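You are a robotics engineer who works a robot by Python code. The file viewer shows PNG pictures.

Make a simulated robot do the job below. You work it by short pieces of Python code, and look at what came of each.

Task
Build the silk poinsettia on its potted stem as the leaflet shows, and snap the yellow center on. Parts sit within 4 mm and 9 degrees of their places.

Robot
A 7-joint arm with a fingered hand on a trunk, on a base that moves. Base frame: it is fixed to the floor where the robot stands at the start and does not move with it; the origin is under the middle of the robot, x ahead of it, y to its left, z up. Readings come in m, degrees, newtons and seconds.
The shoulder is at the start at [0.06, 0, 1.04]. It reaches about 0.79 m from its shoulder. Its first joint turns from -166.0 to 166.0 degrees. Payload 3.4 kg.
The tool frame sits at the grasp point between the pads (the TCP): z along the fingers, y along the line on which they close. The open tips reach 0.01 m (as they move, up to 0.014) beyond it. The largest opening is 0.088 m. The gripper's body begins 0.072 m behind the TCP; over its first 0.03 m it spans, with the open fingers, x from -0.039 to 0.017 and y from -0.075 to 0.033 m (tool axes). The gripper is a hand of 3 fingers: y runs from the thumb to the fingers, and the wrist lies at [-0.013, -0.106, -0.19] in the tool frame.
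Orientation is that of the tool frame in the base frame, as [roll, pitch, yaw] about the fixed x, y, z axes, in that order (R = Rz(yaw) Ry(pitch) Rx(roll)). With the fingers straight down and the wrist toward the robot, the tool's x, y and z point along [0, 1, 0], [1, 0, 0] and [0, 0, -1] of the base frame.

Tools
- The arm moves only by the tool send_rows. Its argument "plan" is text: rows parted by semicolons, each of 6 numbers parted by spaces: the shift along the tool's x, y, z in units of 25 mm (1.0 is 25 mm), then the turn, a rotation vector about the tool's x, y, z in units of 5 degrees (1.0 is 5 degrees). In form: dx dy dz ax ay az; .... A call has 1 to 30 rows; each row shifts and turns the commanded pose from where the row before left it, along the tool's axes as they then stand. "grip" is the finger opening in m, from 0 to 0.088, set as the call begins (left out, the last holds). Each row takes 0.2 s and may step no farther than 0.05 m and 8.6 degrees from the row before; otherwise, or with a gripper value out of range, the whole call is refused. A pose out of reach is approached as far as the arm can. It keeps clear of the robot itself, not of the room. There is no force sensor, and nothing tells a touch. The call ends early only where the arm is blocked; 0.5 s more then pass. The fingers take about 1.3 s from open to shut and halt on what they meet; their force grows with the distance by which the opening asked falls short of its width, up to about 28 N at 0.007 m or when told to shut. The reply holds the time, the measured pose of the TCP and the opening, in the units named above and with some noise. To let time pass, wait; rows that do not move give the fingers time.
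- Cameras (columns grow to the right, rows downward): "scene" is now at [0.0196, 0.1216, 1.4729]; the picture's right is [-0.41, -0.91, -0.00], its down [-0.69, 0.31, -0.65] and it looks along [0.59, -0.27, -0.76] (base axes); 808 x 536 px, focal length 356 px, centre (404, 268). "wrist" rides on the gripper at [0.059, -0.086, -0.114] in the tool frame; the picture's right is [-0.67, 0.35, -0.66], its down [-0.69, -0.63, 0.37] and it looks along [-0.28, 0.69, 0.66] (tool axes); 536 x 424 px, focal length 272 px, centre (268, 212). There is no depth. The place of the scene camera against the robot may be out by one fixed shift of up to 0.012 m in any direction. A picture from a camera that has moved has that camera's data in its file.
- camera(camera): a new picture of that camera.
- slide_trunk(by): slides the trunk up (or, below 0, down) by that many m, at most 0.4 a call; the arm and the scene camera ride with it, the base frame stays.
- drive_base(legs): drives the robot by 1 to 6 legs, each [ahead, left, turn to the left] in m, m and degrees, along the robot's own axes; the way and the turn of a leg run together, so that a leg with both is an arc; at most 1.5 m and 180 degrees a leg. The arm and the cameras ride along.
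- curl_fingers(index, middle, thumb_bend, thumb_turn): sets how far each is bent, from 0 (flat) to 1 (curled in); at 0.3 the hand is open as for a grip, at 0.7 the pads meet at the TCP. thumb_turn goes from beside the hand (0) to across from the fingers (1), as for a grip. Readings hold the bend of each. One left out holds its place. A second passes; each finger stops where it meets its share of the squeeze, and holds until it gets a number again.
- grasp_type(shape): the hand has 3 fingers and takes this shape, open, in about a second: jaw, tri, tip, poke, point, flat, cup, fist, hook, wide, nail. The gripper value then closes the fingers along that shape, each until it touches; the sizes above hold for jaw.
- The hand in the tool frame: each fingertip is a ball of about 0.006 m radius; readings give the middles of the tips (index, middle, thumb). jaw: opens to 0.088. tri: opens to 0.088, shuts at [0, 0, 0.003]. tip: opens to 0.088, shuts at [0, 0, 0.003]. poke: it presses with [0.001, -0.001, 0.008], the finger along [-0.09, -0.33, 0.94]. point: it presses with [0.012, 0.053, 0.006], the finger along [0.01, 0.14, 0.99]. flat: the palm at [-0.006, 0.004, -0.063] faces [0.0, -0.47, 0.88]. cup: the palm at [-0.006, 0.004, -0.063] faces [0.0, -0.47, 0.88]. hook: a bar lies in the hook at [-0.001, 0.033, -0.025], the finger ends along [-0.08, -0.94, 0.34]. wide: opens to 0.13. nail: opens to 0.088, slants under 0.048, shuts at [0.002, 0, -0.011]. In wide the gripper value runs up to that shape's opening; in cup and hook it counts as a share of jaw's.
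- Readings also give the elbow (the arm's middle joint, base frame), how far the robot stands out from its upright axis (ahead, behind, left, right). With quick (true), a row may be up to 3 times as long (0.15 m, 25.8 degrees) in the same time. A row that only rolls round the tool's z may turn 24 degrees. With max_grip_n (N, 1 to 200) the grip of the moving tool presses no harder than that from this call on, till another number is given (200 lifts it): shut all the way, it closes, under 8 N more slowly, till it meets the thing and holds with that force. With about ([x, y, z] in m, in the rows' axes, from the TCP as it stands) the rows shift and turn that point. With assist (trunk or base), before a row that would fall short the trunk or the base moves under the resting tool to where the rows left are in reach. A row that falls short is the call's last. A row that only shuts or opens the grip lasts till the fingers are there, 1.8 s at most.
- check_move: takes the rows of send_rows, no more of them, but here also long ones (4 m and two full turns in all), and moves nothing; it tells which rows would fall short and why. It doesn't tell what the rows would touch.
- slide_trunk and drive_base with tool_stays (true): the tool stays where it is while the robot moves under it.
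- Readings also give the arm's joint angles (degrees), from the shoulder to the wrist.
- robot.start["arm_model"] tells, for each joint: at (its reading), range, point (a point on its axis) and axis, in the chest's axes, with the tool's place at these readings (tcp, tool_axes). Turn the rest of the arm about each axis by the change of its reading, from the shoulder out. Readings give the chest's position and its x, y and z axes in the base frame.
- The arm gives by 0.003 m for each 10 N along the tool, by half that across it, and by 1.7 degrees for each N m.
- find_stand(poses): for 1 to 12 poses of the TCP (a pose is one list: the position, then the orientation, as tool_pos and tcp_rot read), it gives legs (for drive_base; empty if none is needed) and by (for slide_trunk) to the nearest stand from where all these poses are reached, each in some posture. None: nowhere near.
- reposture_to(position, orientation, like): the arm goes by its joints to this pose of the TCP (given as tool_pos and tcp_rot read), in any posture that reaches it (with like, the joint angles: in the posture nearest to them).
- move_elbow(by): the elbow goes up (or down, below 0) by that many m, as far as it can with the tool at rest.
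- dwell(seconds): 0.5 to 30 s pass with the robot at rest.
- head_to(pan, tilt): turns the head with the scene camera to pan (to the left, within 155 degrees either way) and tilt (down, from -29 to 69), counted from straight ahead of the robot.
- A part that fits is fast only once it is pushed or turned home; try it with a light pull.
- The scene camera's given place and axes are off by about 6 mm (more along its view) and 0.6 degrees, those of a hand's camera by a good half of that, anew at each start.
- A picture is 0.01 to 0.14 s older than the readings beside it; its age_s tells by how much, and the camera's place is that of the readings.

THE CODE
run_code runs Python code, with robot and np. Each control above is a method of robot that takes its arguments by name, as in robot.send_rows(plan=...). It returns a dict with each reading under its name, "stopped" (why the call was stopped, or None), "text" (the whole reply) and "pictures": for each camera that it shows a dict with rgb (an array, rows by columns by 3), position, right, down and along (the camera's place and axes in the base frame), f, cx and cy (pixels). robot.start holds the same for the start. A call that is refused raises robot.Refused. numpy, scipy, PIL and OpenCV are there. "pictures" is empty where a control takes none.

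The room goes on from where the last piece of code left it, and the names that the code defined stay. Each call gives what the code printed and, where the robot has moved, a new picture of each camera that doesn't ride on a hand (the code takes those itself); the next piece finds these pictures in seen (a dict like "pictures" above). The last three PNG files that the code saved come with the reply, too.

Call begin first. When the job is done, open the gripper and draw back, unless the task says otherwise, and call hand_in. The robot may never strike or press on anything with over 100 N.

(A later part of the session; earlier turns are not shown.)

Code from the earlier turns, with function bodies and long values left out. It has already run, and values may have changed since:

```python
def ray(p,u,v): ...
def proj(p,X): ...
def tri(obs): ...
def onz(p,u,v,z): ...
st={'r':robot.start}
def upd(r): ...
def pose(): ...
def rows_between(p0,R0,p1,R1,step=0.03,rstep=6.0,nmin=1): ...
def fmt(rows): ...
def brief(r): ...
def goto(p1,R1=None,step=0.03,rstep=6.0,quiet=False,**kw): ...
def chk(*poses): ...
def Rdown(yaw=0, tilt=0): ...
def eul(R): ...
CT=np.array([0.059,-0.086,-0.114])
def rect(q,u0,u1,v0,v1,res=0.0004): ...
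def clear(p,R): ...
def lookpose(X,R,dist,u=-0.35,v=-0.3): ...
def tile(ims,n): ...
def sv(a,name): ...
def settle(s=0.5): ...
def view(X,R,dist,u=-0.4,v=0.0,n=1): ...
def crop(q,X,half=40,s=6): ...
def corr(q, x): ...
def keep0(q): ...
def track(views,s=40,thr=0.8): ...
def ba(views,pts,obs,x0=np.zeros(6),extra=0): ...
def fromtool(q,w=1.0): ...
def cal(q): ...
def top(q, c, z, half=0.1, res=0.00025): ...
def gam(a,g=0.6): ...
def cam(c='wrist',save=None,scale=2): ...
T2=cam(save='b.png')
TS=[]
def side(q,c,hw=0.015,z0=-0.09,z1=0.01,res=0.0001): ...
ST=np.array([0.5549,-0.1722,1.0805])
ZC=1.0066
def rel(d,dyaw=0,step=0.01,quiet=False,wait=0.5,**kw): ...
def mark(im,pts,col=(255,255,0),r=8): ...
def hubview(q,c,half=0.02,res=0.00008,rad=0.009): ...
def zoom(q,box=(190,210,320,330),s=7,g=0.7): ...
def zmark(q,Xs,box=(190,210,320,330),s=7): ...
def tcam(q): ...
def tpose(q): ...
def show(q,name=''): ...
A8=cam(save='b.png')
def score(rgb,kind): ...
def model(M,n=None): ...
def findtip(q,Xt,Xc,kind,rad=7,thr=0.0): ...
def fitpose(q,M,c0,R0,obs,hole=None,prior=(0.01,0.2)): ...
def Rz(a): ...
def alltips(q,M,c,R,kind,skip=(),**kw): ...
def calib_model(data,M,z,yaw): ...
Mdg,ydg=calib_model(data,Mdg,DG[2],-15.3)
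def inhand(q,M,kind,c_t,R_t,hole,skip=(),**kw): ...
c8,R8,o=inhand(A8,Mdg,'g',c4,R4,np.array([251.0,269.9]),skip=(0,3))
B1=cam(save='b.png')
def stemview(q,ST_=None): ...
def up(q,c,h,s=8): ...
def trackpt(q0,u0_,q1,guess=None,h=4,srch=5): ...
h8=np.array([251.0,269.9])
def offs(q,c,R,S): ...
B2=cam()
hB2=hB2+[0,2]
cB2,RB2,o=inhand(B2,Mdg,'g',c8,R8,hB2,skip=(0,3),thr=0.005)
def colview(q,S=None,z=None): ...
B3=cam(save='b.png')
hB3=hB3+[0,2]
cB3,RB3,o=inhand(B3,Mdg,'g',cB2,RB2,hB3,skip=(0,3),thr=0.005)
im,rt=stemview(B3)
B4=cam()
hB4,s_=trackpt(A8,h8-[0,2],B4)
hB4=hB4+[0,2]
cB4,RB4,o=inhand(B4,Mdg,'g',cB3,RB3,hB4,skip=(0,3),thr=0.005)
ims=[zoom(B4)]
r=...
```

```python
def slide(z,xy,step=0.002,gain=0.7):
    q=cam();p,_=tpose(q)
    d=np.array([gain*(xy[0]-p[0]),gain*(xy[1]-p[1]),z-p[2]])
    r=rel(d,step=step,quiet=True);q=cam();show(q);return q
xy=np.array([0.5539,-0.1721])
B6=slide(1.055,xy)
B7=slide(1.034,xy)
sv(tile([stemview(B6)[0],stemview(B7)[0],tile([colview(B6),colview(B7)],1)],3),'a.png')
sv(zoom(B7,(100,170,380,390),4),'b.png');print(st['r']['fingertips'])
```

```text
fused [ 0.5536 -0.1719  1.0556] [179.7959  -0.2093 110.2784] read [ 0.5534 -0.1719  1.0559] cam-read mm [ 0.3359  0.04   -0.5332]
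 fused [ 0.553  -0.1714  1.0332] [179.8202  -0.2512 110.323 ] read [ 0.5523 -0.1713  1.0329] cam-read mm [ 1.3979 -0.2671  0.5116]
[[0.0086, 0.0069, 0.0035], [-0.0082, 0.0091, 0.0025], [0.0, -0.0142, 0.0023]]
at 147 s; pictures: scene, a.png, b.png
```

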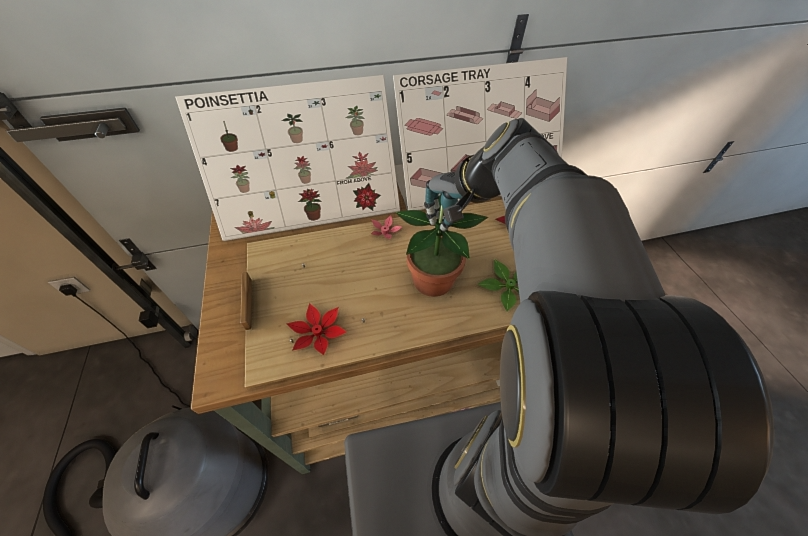

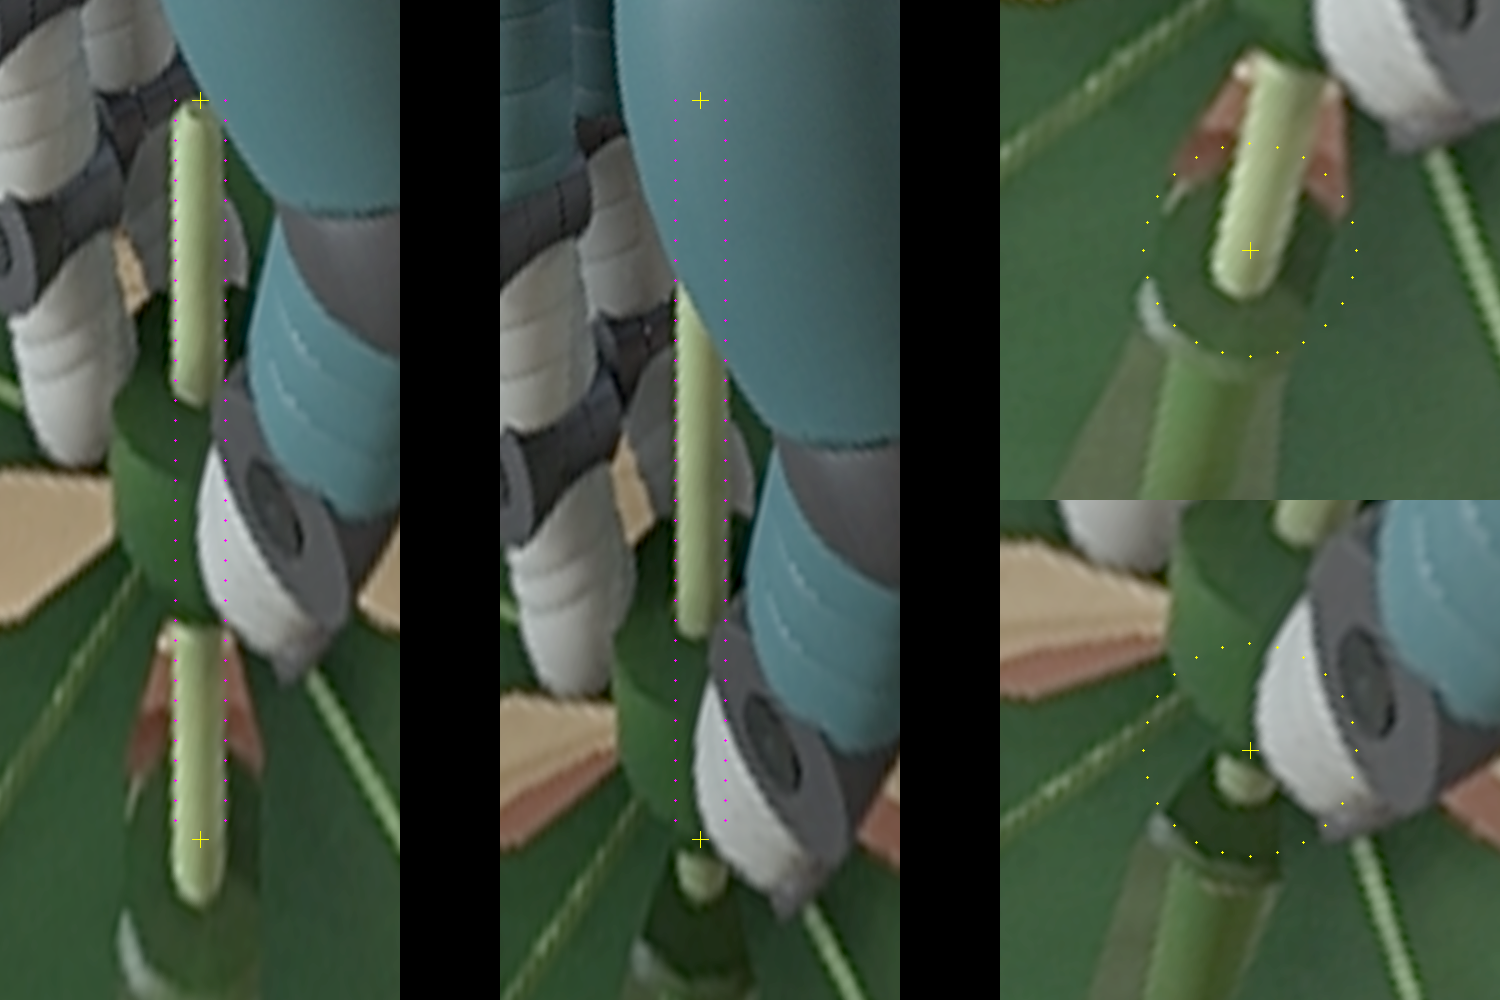

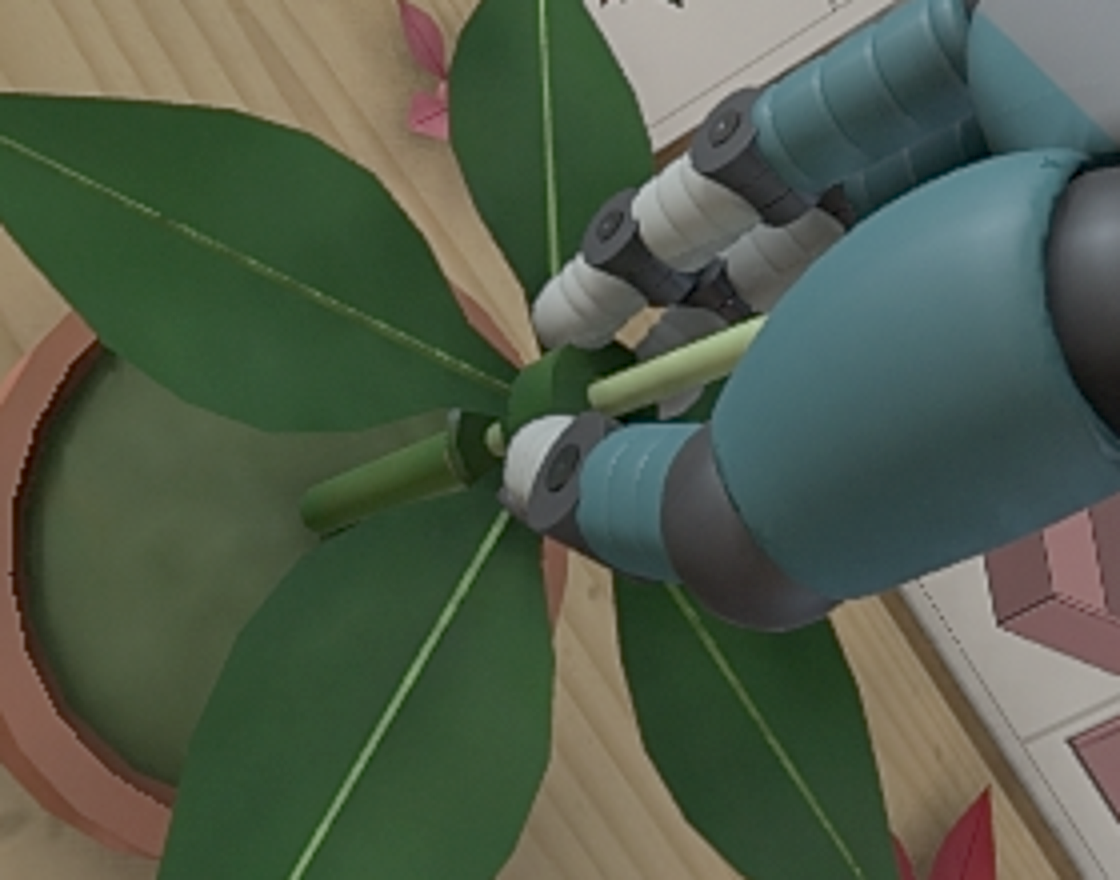

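```python
rel([0.0014,-0.0004,-0.002],step=0.001,quiet=True);B8=cam();show(B8)
B9=slide(1.0245,[0.5543,-0.1721],step=0.001)
sv(tile([stemview(B8)[0],stemview(B9)[0],tile([colview(B8),colview(B9)],1)],3),'a.png')
sv(zoom(B9,(100,170,380,390),4),'b.png');print(st['r']['fingertips'])
c,R_,o=inhand(B9,Mdg,'g',cB3,RB3,None,skip=(0,3),thr=0.005);offs(B9,c,R_,ST)
```

```text
fused [ 0.5543 -0.1719  1.0302] [179.7932  -0.2721 110.275 ] read [ 0.5545 -0.1717  1.0305] cam-read mm [-0.443  -0.3357 -0.555 ]
 fused [ 0.5539 -0.1717  1.0243] [179.8383  -0.1971 110.256 ] read [ 0.5526 -0.171   1.0249] cam-read mm [ 2.6752 -1.3408 -1.1334]
[[0.0086, 0.0069, 0.0035], [-0.0066, 0.0088, 0.0024], [-0.0028, -0.014, 0.0018]]
hub top (tool) mm [-2.7495 -0.4558 -0.8497] axis tilt deg (x,y) [-5.0255  3.9179] bottom [-1.6093 -1.3447 12.0696] tips [1, 2, 4] res [ 0.  0. -0. -0.  0. -0.]
bottom [ 0.5533 -0.1736  1.0123] stem-bottom mm [ 1.6492  1.395  68.2455] part rpy [  2.553    5.9211 -10.6302]
at 150 s; pictures: scene, a.png, b.png
```

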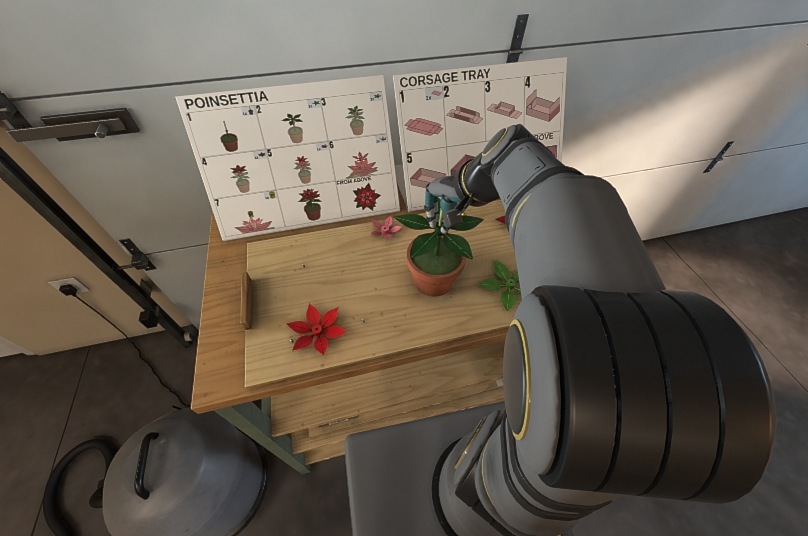

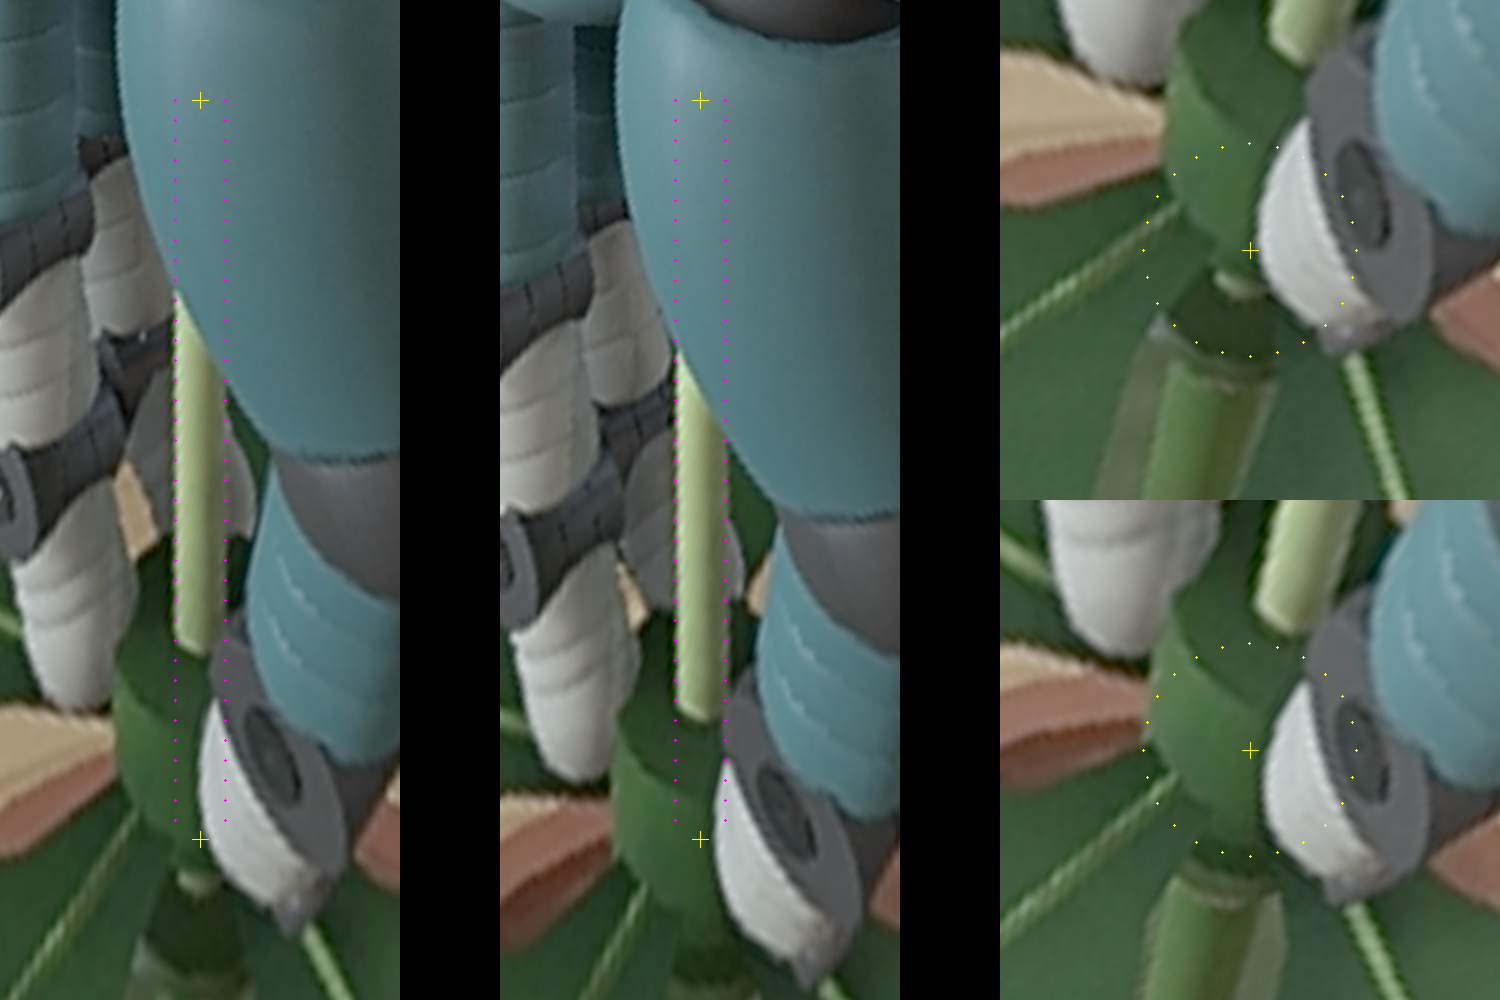

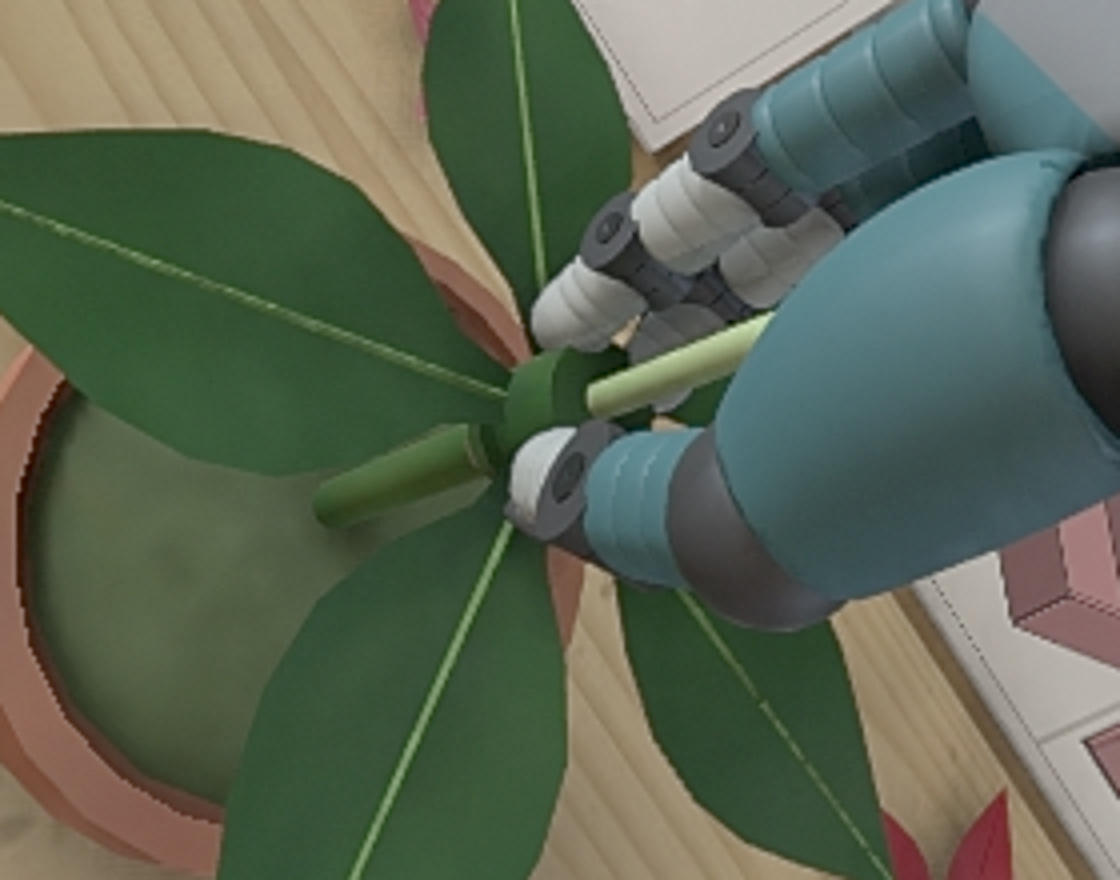

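```python
def yaws(q,M,c,yaw,kind,skip=(),rad=12,**kw):
    o=alltips(q,M,c,Rz(yaw),kind,skip,rad=rad,**kw);out={}
    for k,u in o.items():
        X=onz(q,*u,c[2]+M['dz'])-c;per=360/M['n']
        out[k]=(round(float(np.hypot(*X[:2])*1000),1),round(float((np.degrees(np.arctan2(X[1],X[0]))-k*per-yaw+180)%360-180+yaw),1))
    print(out);return o
for q in (B6,B7,B8,B9):
    p,_=tpose(q);c=np.array([0.5538,-0.172,p[2]-0.0013])
    o=yaws(q,Mdg,c,-12,'g',skip=(0,3),thr=0.005)
c2,R2,e=fitpose(B9,Mdg,c,Rz(-10),o,np.array([250.8,269.6]));print(c2,eul(R2),e)
sv(mark(zoom(B9,(40,120,340,424),3),[(np.array(u)-[40,120])*3 for u in list(o.values())],r=5),'a.png')
```

```text
{1: (86.6, -15.4), 2: (85.8, -15.4), 4: (88.9, -15.2)}
{1: (83.6, -16.7), 2: (83.5, -15.6)}
{1: (87.1, -18.3), 4: (89.3, -17.1)}
{1: (89.0, -12.8), 2: (87.7, -12.7), 4: (85.2, -13.3)}
[ 0.5543 -0.1721  1.0226] [np.float64(1.1891006624564666), np.float64(0.7062160937656207), np.float64(-12.10151410348396)] [ 0.0276 -0.0744  0.0631 -0.2895  0.3201 -0.3306 -0.1327  0.2529]
at 150 s; pictures: a.png
```

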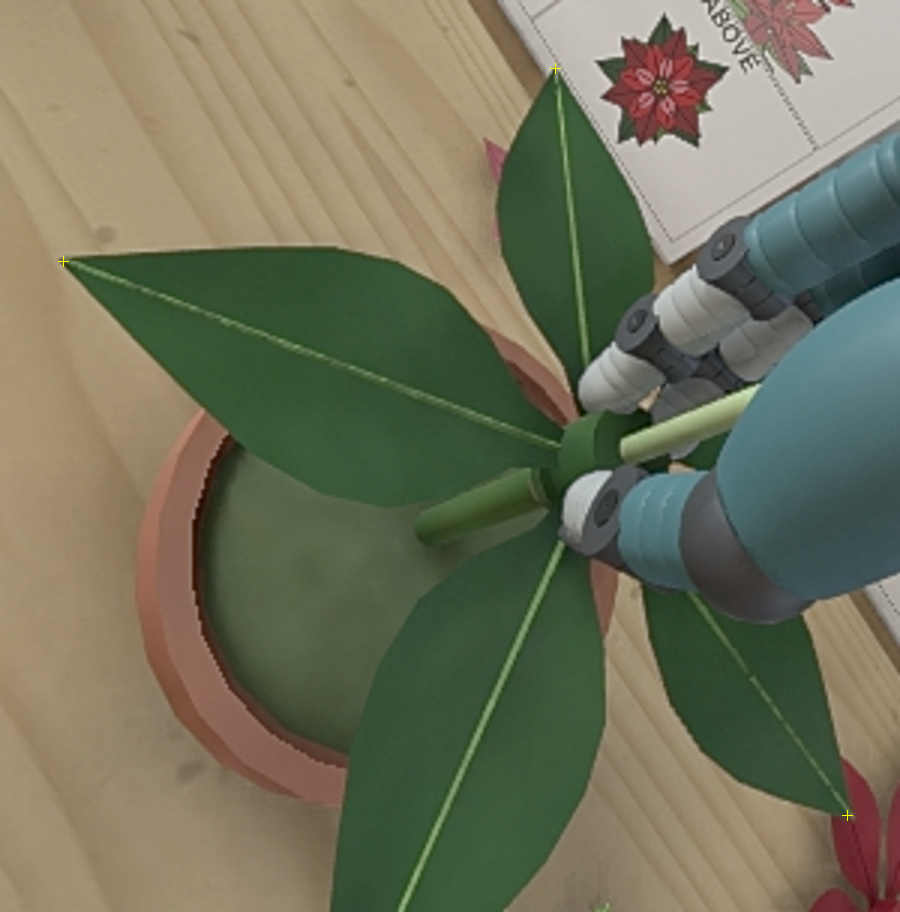

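```python
rel([0,0,-0.003],dyaw=-2.5,step=0.001);B10=cam();show(B10)
o=yaws(B10,Mdg,np.array([0.554,-0.172,1.02]),-14,'g',skip=(0,3),thr=0.005)
r=upd(robot.send_rows(plan='0 0 0 0 0 0',grip=0.034));r=settle(1.0);brief(r);print(r['fingertips'])
B11=cam();show(B11)
o=yaws(B11,Mdg,np.array([0.554,-0.172,1.02]),-14,'g',skip=(0,3),thr=0.005)
sv(tile([zoom(B10,(100,170,380,390),3),zoom(B11,(100,170,380,390),3)],2),'a.png')
```

```text
t 151.8 pos [0.5538, -0.1716, 1.0216] rot [-180.0, -0.5, 108.0] grip 0.0081 J [49.3, -9.0, 33.0, 120.7, 38.8, 41.2, -57.1] stopped None
 fused [ 0.5544 -0.1713  1.0217] [-179.96     -0.5112  107.9262] read [ 0.5538 -0.1716  1.0216] cam-read mm [1.1201 0.5666 0.2292]
{1: (88.1, -18.6), 2: (83.9, -17.5), 4: (88.9, -18.1)}
t 154.4 pos [0.5534, -0.1714, 1.0213] rot [-180.0, -0.5, 108.0] grip 0.0334 J [49.3, -9.2, 33.0, 120.9, 38.9, 41.2, -57.1] stopped None
[[0.0068, 0.0223, 0.0029], [-0.0081, 0.0231, 0.0047], [-0.0001, -0.0242, 0.0036]]
 fused [ 0.554  -0.1711  1.0215] [-179.954    -0.5113  107.932 ] read [ 0.5534 -0.1714  1.0213] cam-read mm [1.1034 0.5798 0.3113]
{}
at 154 s; pictures: scene, a.png
```

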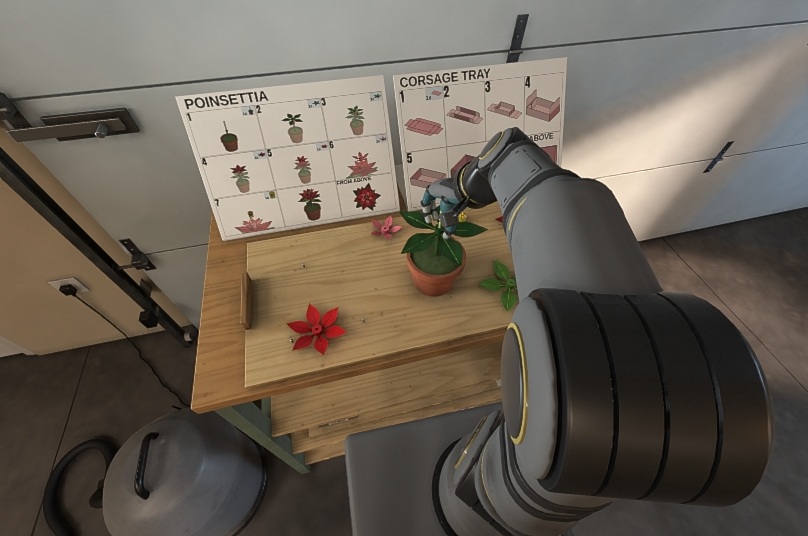

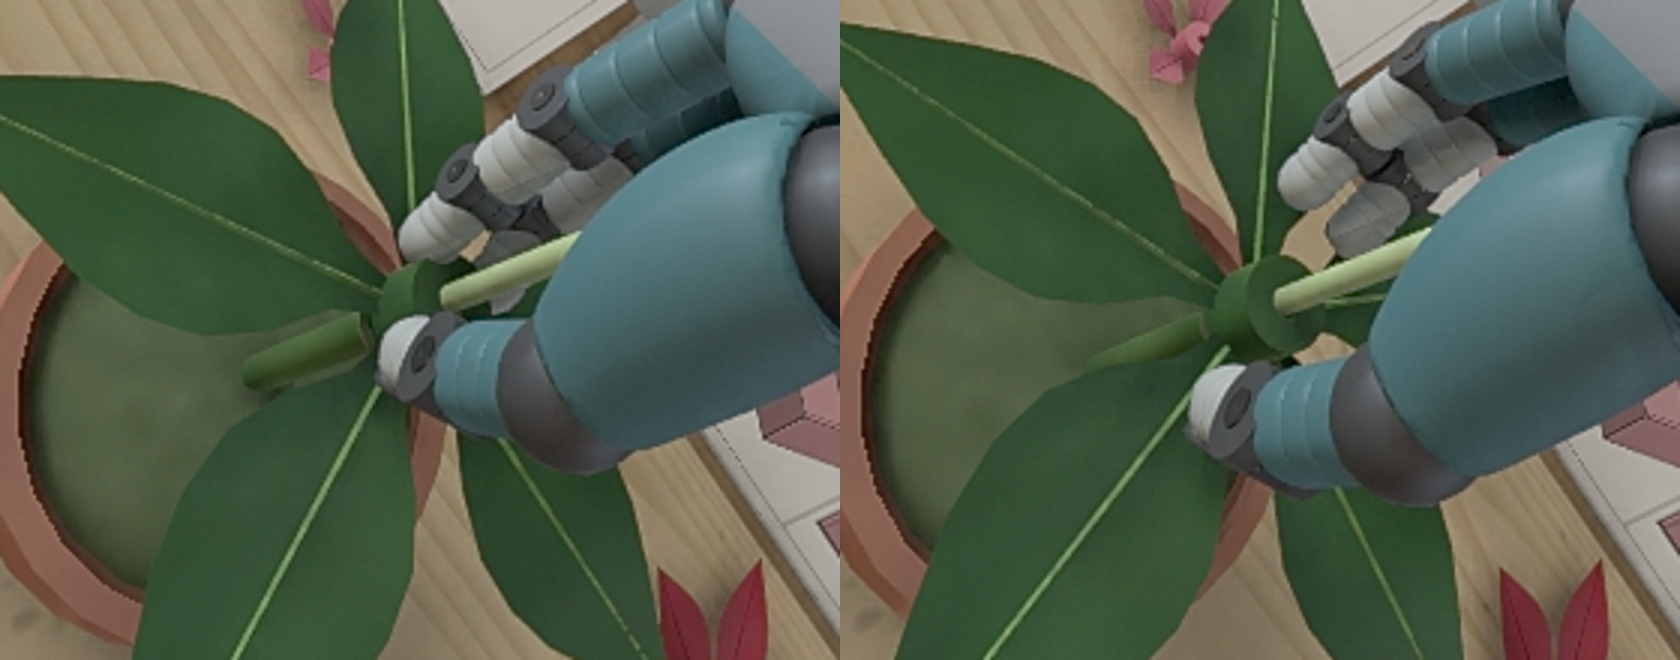

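```python
rel([0.0005,-0.0005,0.02],step=0.004,quiet=True,wait=0)
rel([0.001,0,0.07],step=0.01,quiet=True)
def over(yaw,tilt=-15,dist=0.2,z=1.04,u=-0.4,v=0.0):
    R=Rdown(yaw,tilt);P=lookpose(np.array([ST[0],ST[1],z]),R,dist,u,v)
    assert P[2]>1.10,P
    goto(P,R,quiet=True);settle();q=cam();return q
C1=over(10,-15,0.21);C2=over(-25,-5,0.22)
cdg=np.array([0.554,-0.172,1.0196])
for q in (C1,C2): o=yaws(q,Mdg,cdg,-27,'g',thr=0.005)
sv(tile([gam(top(q,cdg,cdg[2]+Mdg['dz'],0.1,0.00025),0.7) for q in (C1,C2)],2),'a.png')
sv(tile([stemview(C1)[0],stemview(C2)[0],tile([hubview(C1,cdg),hubview(C2,cdg)],1)],3),'b.png');print(stemview(C1)[1],stemview(C2)[1])
```

```text
{0: (86.9, -28.3), 1: (85.9, -27.6), 3: (88.1, -26.7)}
{0: (85.6, -27.8), 1: (84.5, -26.8), 3: (87.8, -27.3), 4: (86.8, -28.0)}
[ 0.2135 -0.9769  0.    ] [-0.4435 -0.8963  0.    ]
at 163 s; pictures: scene, a.png, b.png
```

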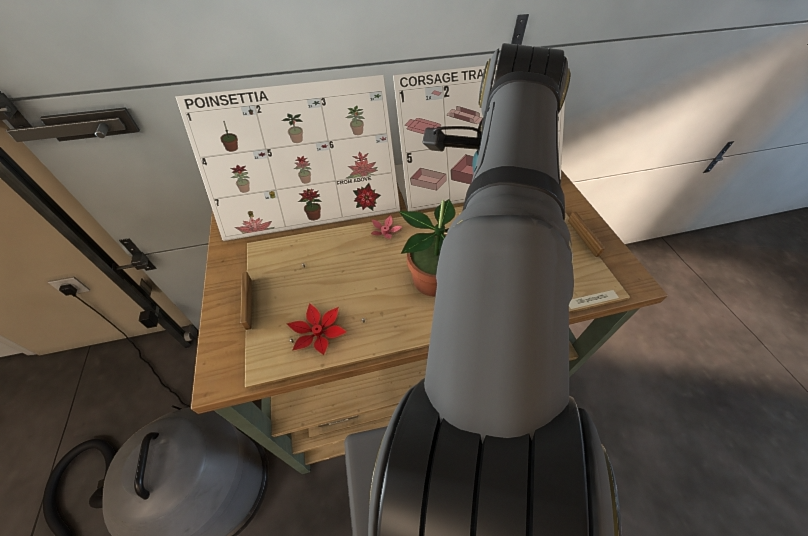

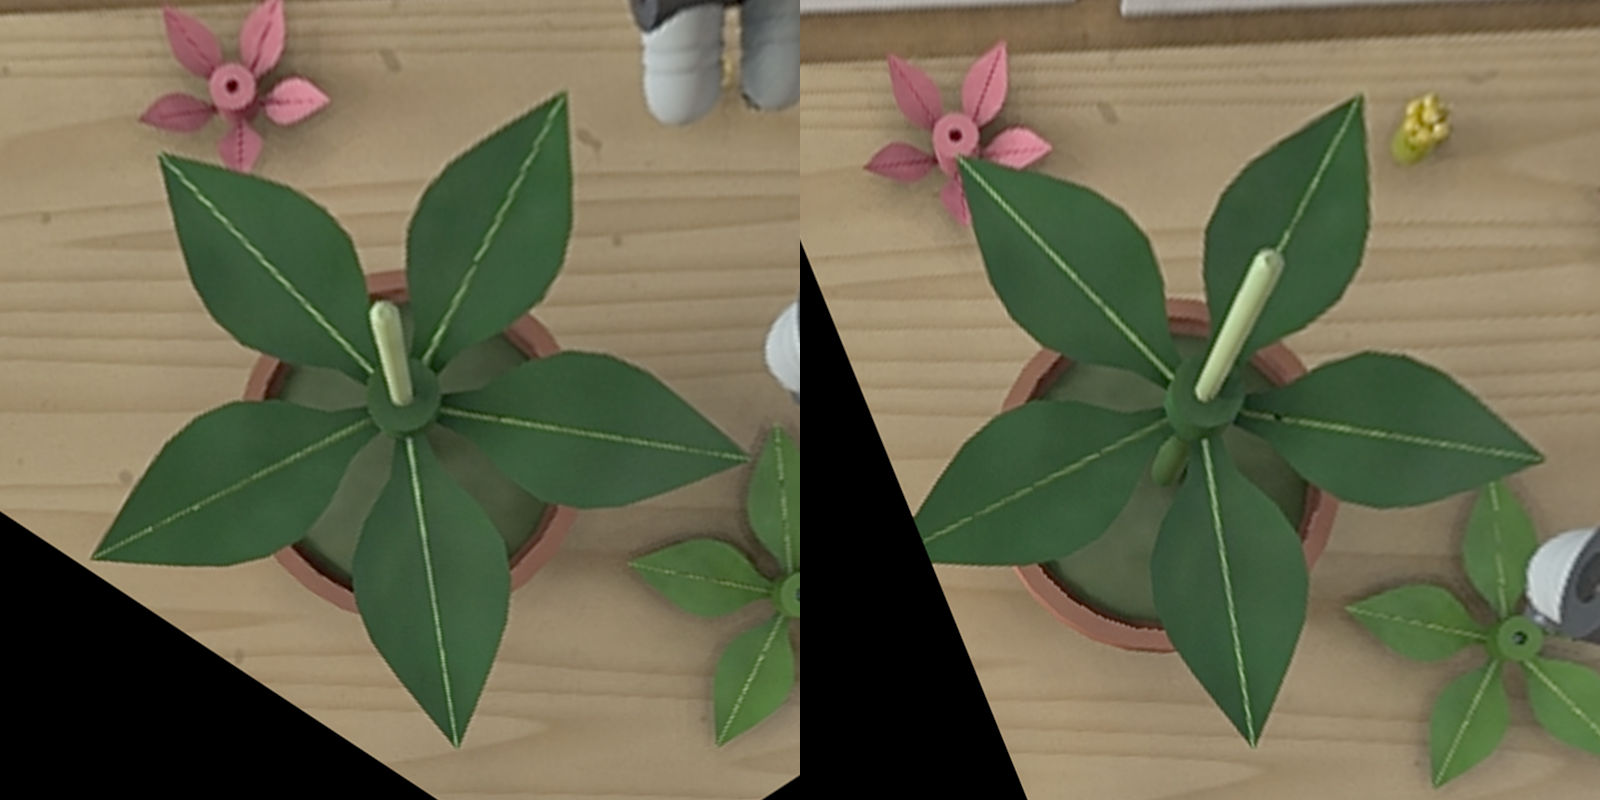

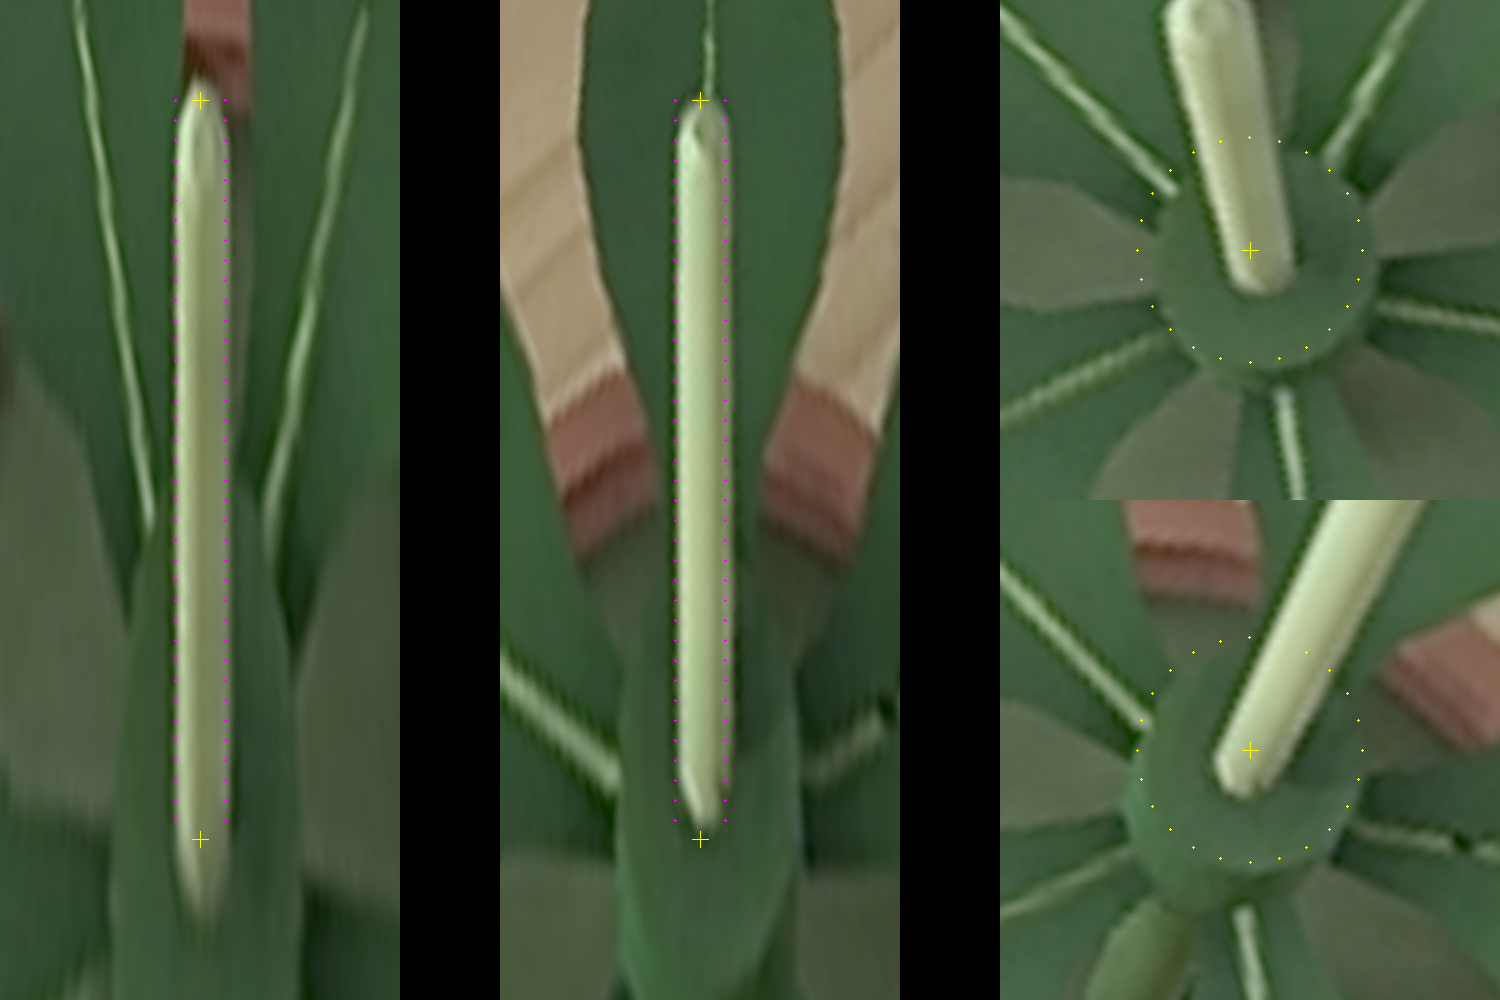

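```python
ST=np.array([0.5537,-0.1724,1.0805]);cdg=np.array([ST[0],ST[1],1.019])
r=upd(robot.grasp_type(shape='poke'));print(r['fingertips'],r['bend'])
ftip=np.array(r['fingertips'][0])
def polar(az,rad,z): return np.array([ST[0]+rad*np.cos(np.radians(az)),ST[1]+rad*np.sin(np.radians(az)),z])
R=Rdown(-10,0)
goto(polar(-130,0.068,1.12)-R@ftip,R,quiet=True)
goto(polar(-130,0.068,1.03)-R@ftip,R,step=0.02);settle();D1=cam(save='a.png')
o=yaws(D1,Mdg,cdg,-27,'g',thr=0.005)
```

```text
[[0.0016, 0.0059, 0.0037], [-0.0073, -0.0032, -0.0336], [0.0101, 0.0025, -0.0302]] [0.65, 0.89, 1.0, 0.92]
t 167.0 pos [0.5038, -0.2247, 1.0341] rot [-179.9, -0.4, 79.7] grip 0.0 J [49.1, -24.3, 25.4, 130.7, 29.7, 37.9, -30.3] stopped None
{0: (87.7, -27.9), 3: (87.5, -27.2)}
at 168 s; pictures: scene, a.png
```

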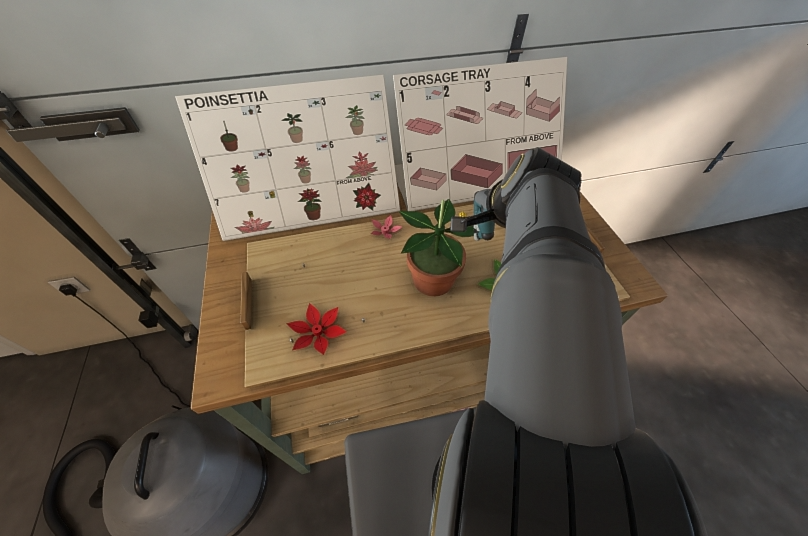

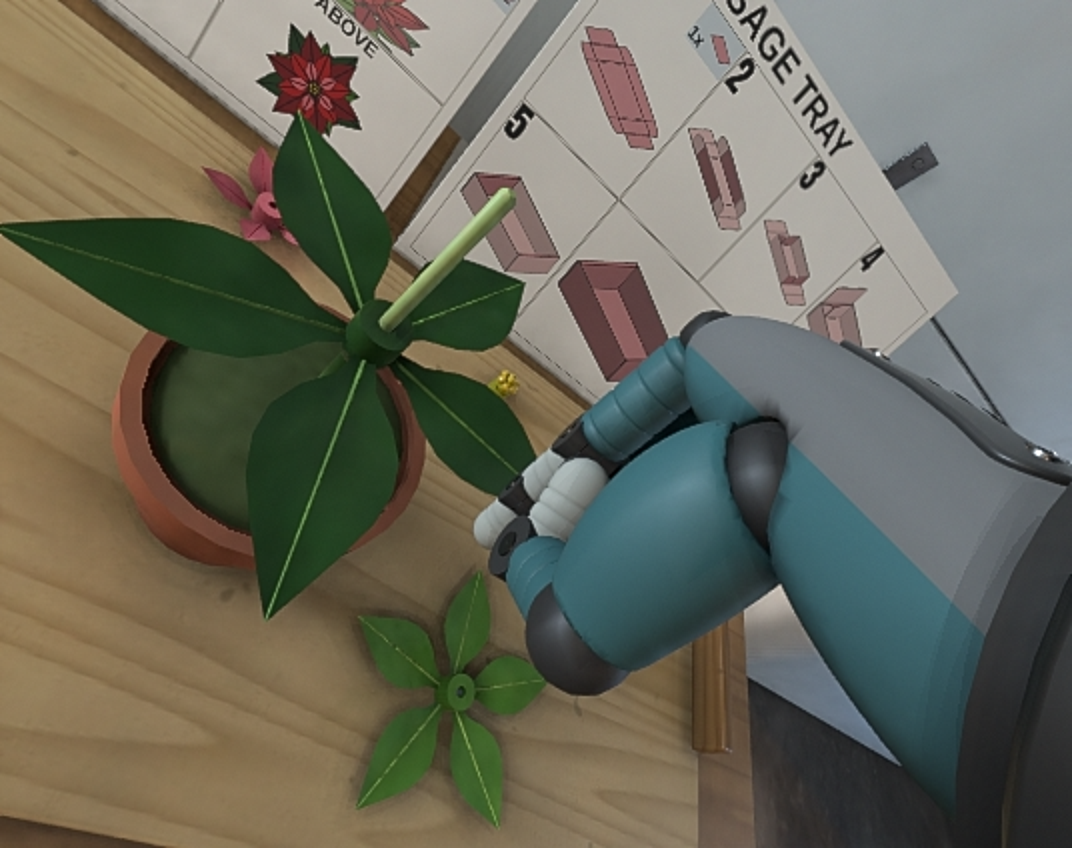

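```python
def tipto(X,step=0.002):
    q=cam();p,Rt=tpose(q);rel(X-(p+Rt@ftip),step=step,quiet=True);return cam()
def myaw(q,M,c,yaw,kind,skip=(),**kw):
    o=alltips(q,M,c,Rz(yaw),kind,skip,rad=10,**kw);per=360/M['n'];a=[]
    for k,u in o.items():
        X=onz(q,*u,c[2]+M['dz'])-c
        if abs(np.hypot(*X[:2])-M['r'])<0.005: a.append((np.degrees(np.arctan2(X[1],X[0]))-k*per-yaw+180)%360-180+yaw)
    print('yaws',np.round(a,1));return np.median(a) if a else None
q=tipto(polar(-130,0.068,1.008),0.005);y=myaw(q,Mdg,cdg,-27.5,'g',thr=0.005)
for az in (-122,-116,-112):
    q=tipto(polar(az,0.068,1.008),0.0012);y2=myaw(q,Mdg,cdg,y+2,'g',thr=0.005);print(az,y2)
    if y2 is None: break
    y=y2
sv(zoom(q,(0,0,400,400),2),'a.png')
```

```text
yaws [-28.4 -27.5 -27.3]
yaws [-27.9 -21.9 -27.2]
-122 -27.19950584852279
yaws [-27.5 -23.1 -27.3]
-116 -27.312035302822096
yaws [-25.6 -24.8 -24.7]
-112 -24.779098517212873
at 176 s; pictures: scene, a.png
```

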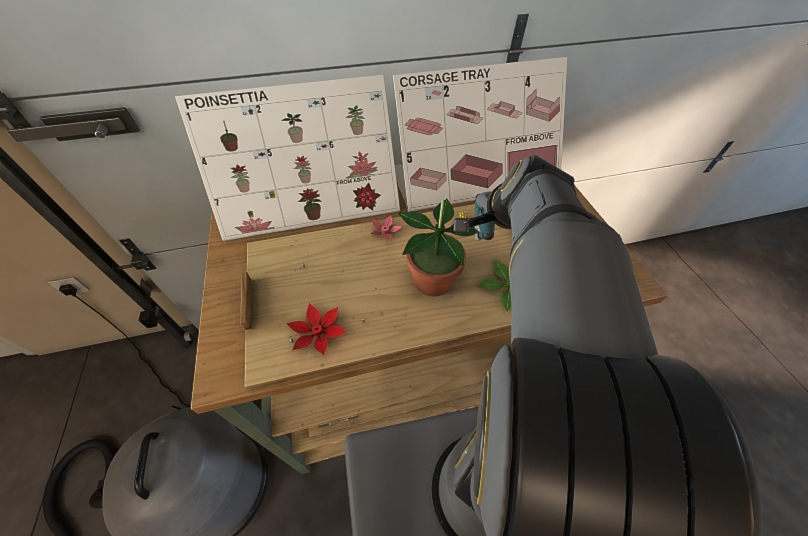

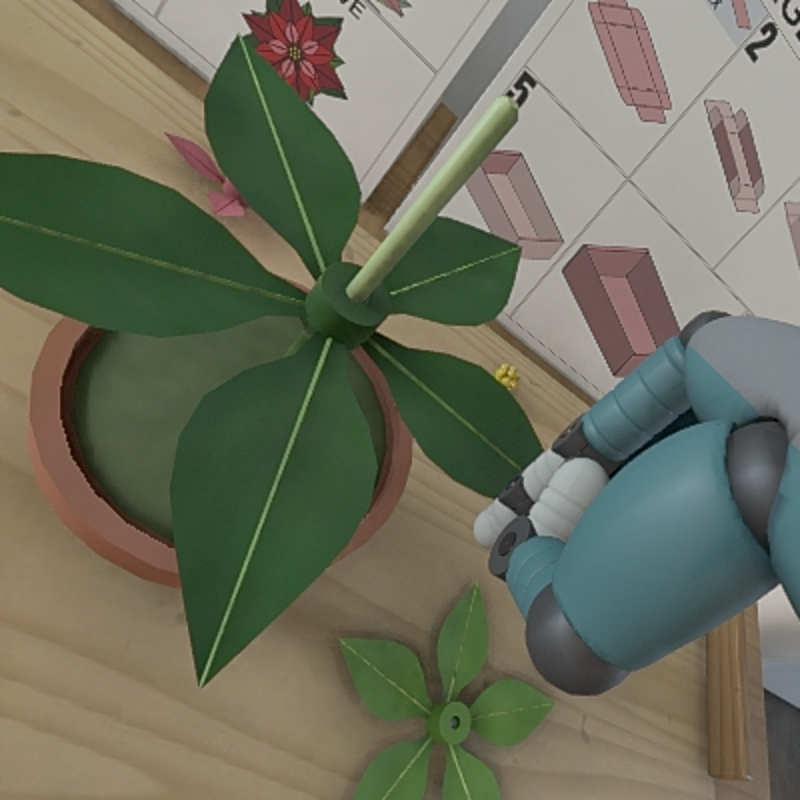

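```python
y=-25
for az in (-107,):
    q=tipto(polar(az,0.068,1.008),0.0012);y=myaw(q,Mdg,cdg,y+5,'g',thr=0.005);print(az,y)
az=az+(-15.6-y)
q=tipto(polar(az,0.068,1.008),0.0012);y=myaw(q,Mdg,cdg,-15.5,'g',thr=0.005);print(az,y)
q=tipto(polar(az-8,0.072,1.008),0.003)
q=tipto(polar(az-10,0.085,1.05),0.01);y=myaw(q,Mdg,cdg,-15.5,'g',thr=0.005);print(y);D2=q
LG,e=tri([(T2,209.5,349.3),(D1,230.3,346.2),(TS[1],170,410.5)]);print(LG,e)
sv(tile([hubview(D1,LG),hubview(D2,LG)],2),'a.png');sv(zoom(q,(0,0,536,424),2),'b.png')
```

```text
yaws [-22.3 -22.2 -22. ]
-107 -22.200516791306768
yaws [-13.5 -13.4 -13.8]
-100.39948320869323 -13.505111862211123
yaws [-13.2 -13.5 -14.  -13.1]
-13.378597160862668
[ 0.5047 -0.3219  0.8792] [array([ 0.7, -0.3]), array([0.3, 0.6]), array([-1.3,  0.6])]
at 183 s; pictures: scene, a.png, b.png
```

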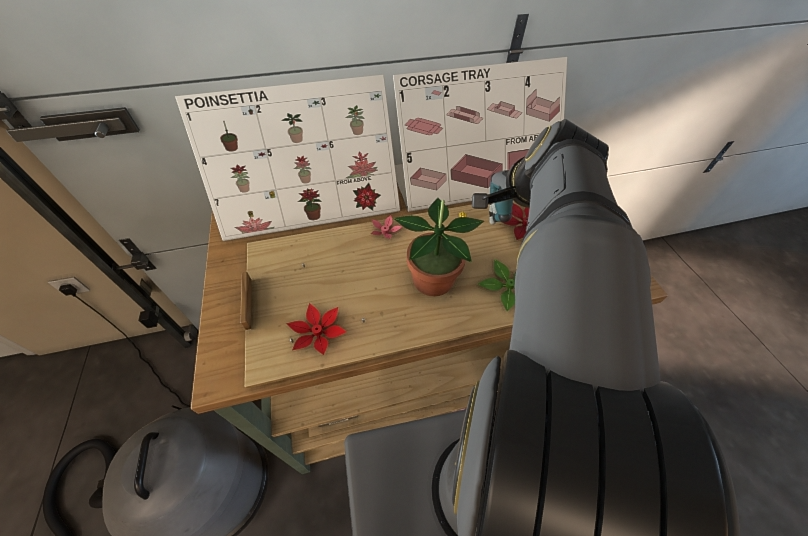

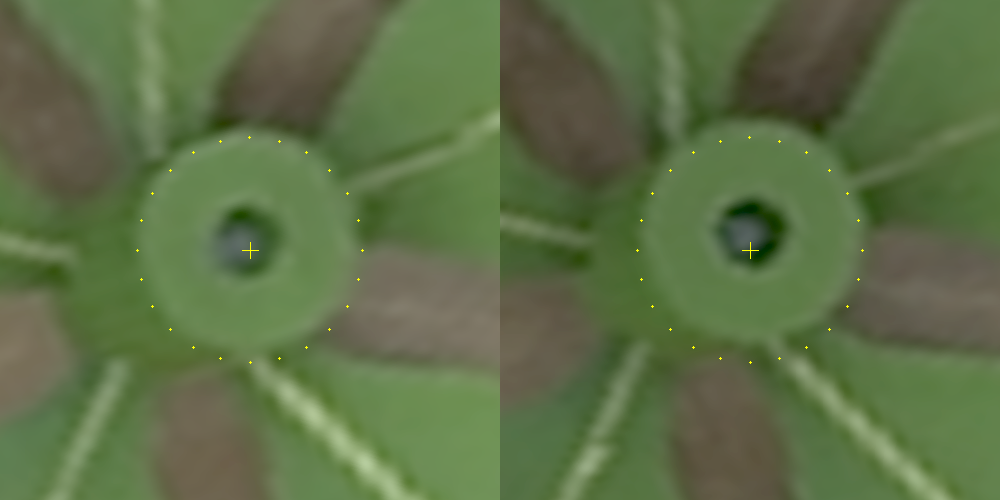

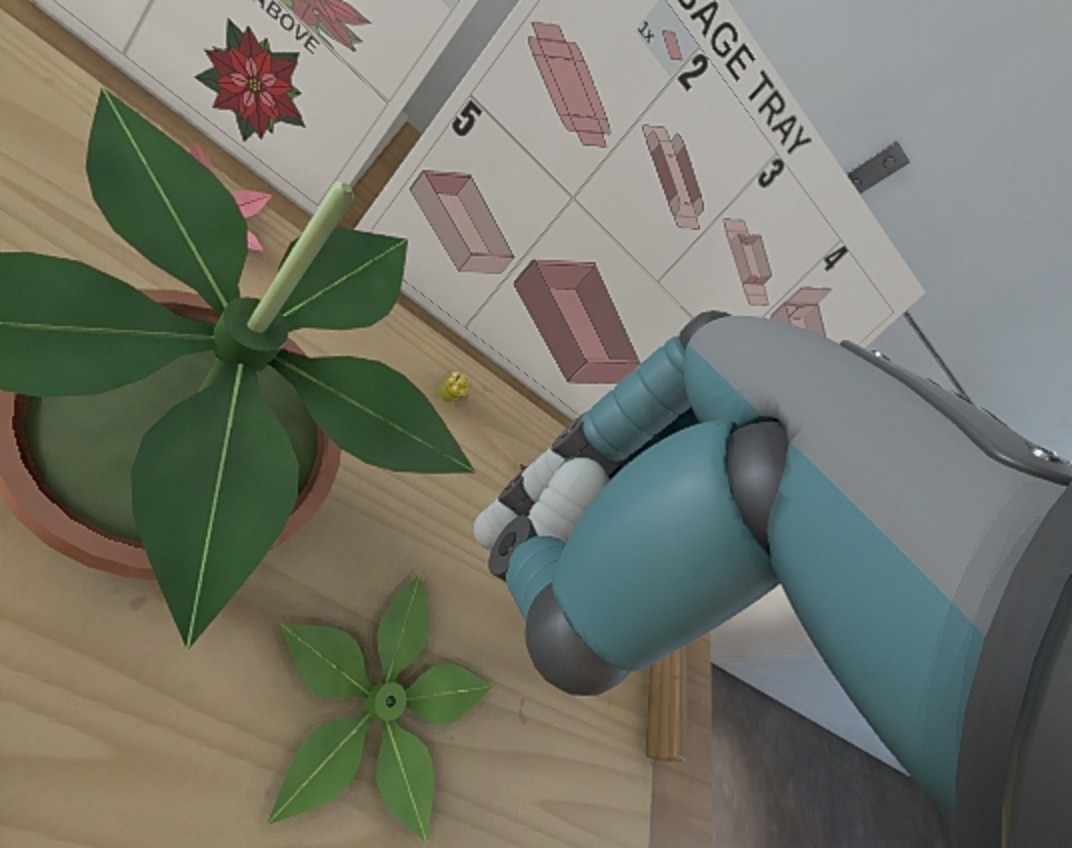

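```python
goto([0.50,-0.32,1.08],Rdown(10,0),quiet=True)
upd(robot.grasp_type(shape='tri'));upd(robot.send_rows(plan='0 0 0 0 0 0',grip=0.034))
E=[]
for R,d in [(Rdown(15,-15),0.21),(Rdown(60,-5),0.2),(Rdown(35,10),0.2)]:
    P=lookpose(LG,R,d,-0.35,0.05);print(P,'cam',P+R@CT,np.hypot(*(P+R@CT-ST)[:2]))
    r=goto(P,R);settle();E.append(cam())
sv(tile([q['rgb'] for q in E],3),'a.png');sv(tile([hubview(q,LG) for q in E],3),'b.png')
```

```text
[ 0.5135 -0.3641  0.9486] cam [ 0.4465 -0.321   1.081 ] 0.18326375428324643
t 189.0 pos [0.5179, -0.3634, 0.9494] rot [-165.0, -0.2, 105.2] grip 0.0338 J [46.8, 15.0, 8.7, 104.5, 20.6, 49.4, -65.7] stopped None
[ 0.5376 -0.3526  0.9382] cam [ 0.4486 -0.3887  1.0592] 0.24045077573568663
t 191.5 pos [0.5348, -0.3535, 0.937] rot [-175.0, 0.1, 149.9] grip 0.0338 J [55.9, 29.0, 19.2, 90.9, 24.3, 68.3, -109.1] stopped None
[ 0.5093 -0.3722  0.9335] cam [ 0.3899 -0.3838  1.0309] 0.2674272434162614
t 193.8 pos [0.5109, -0.3714, 0.9345] rot [169.8, -0.1, 124.9] grip 0.0338 J [69.8, 23.1, 19.4, 106.6, 47.8, 59.4, -115.2] stopped None
at 194 s; pictures: scene, a.png, b.png
```

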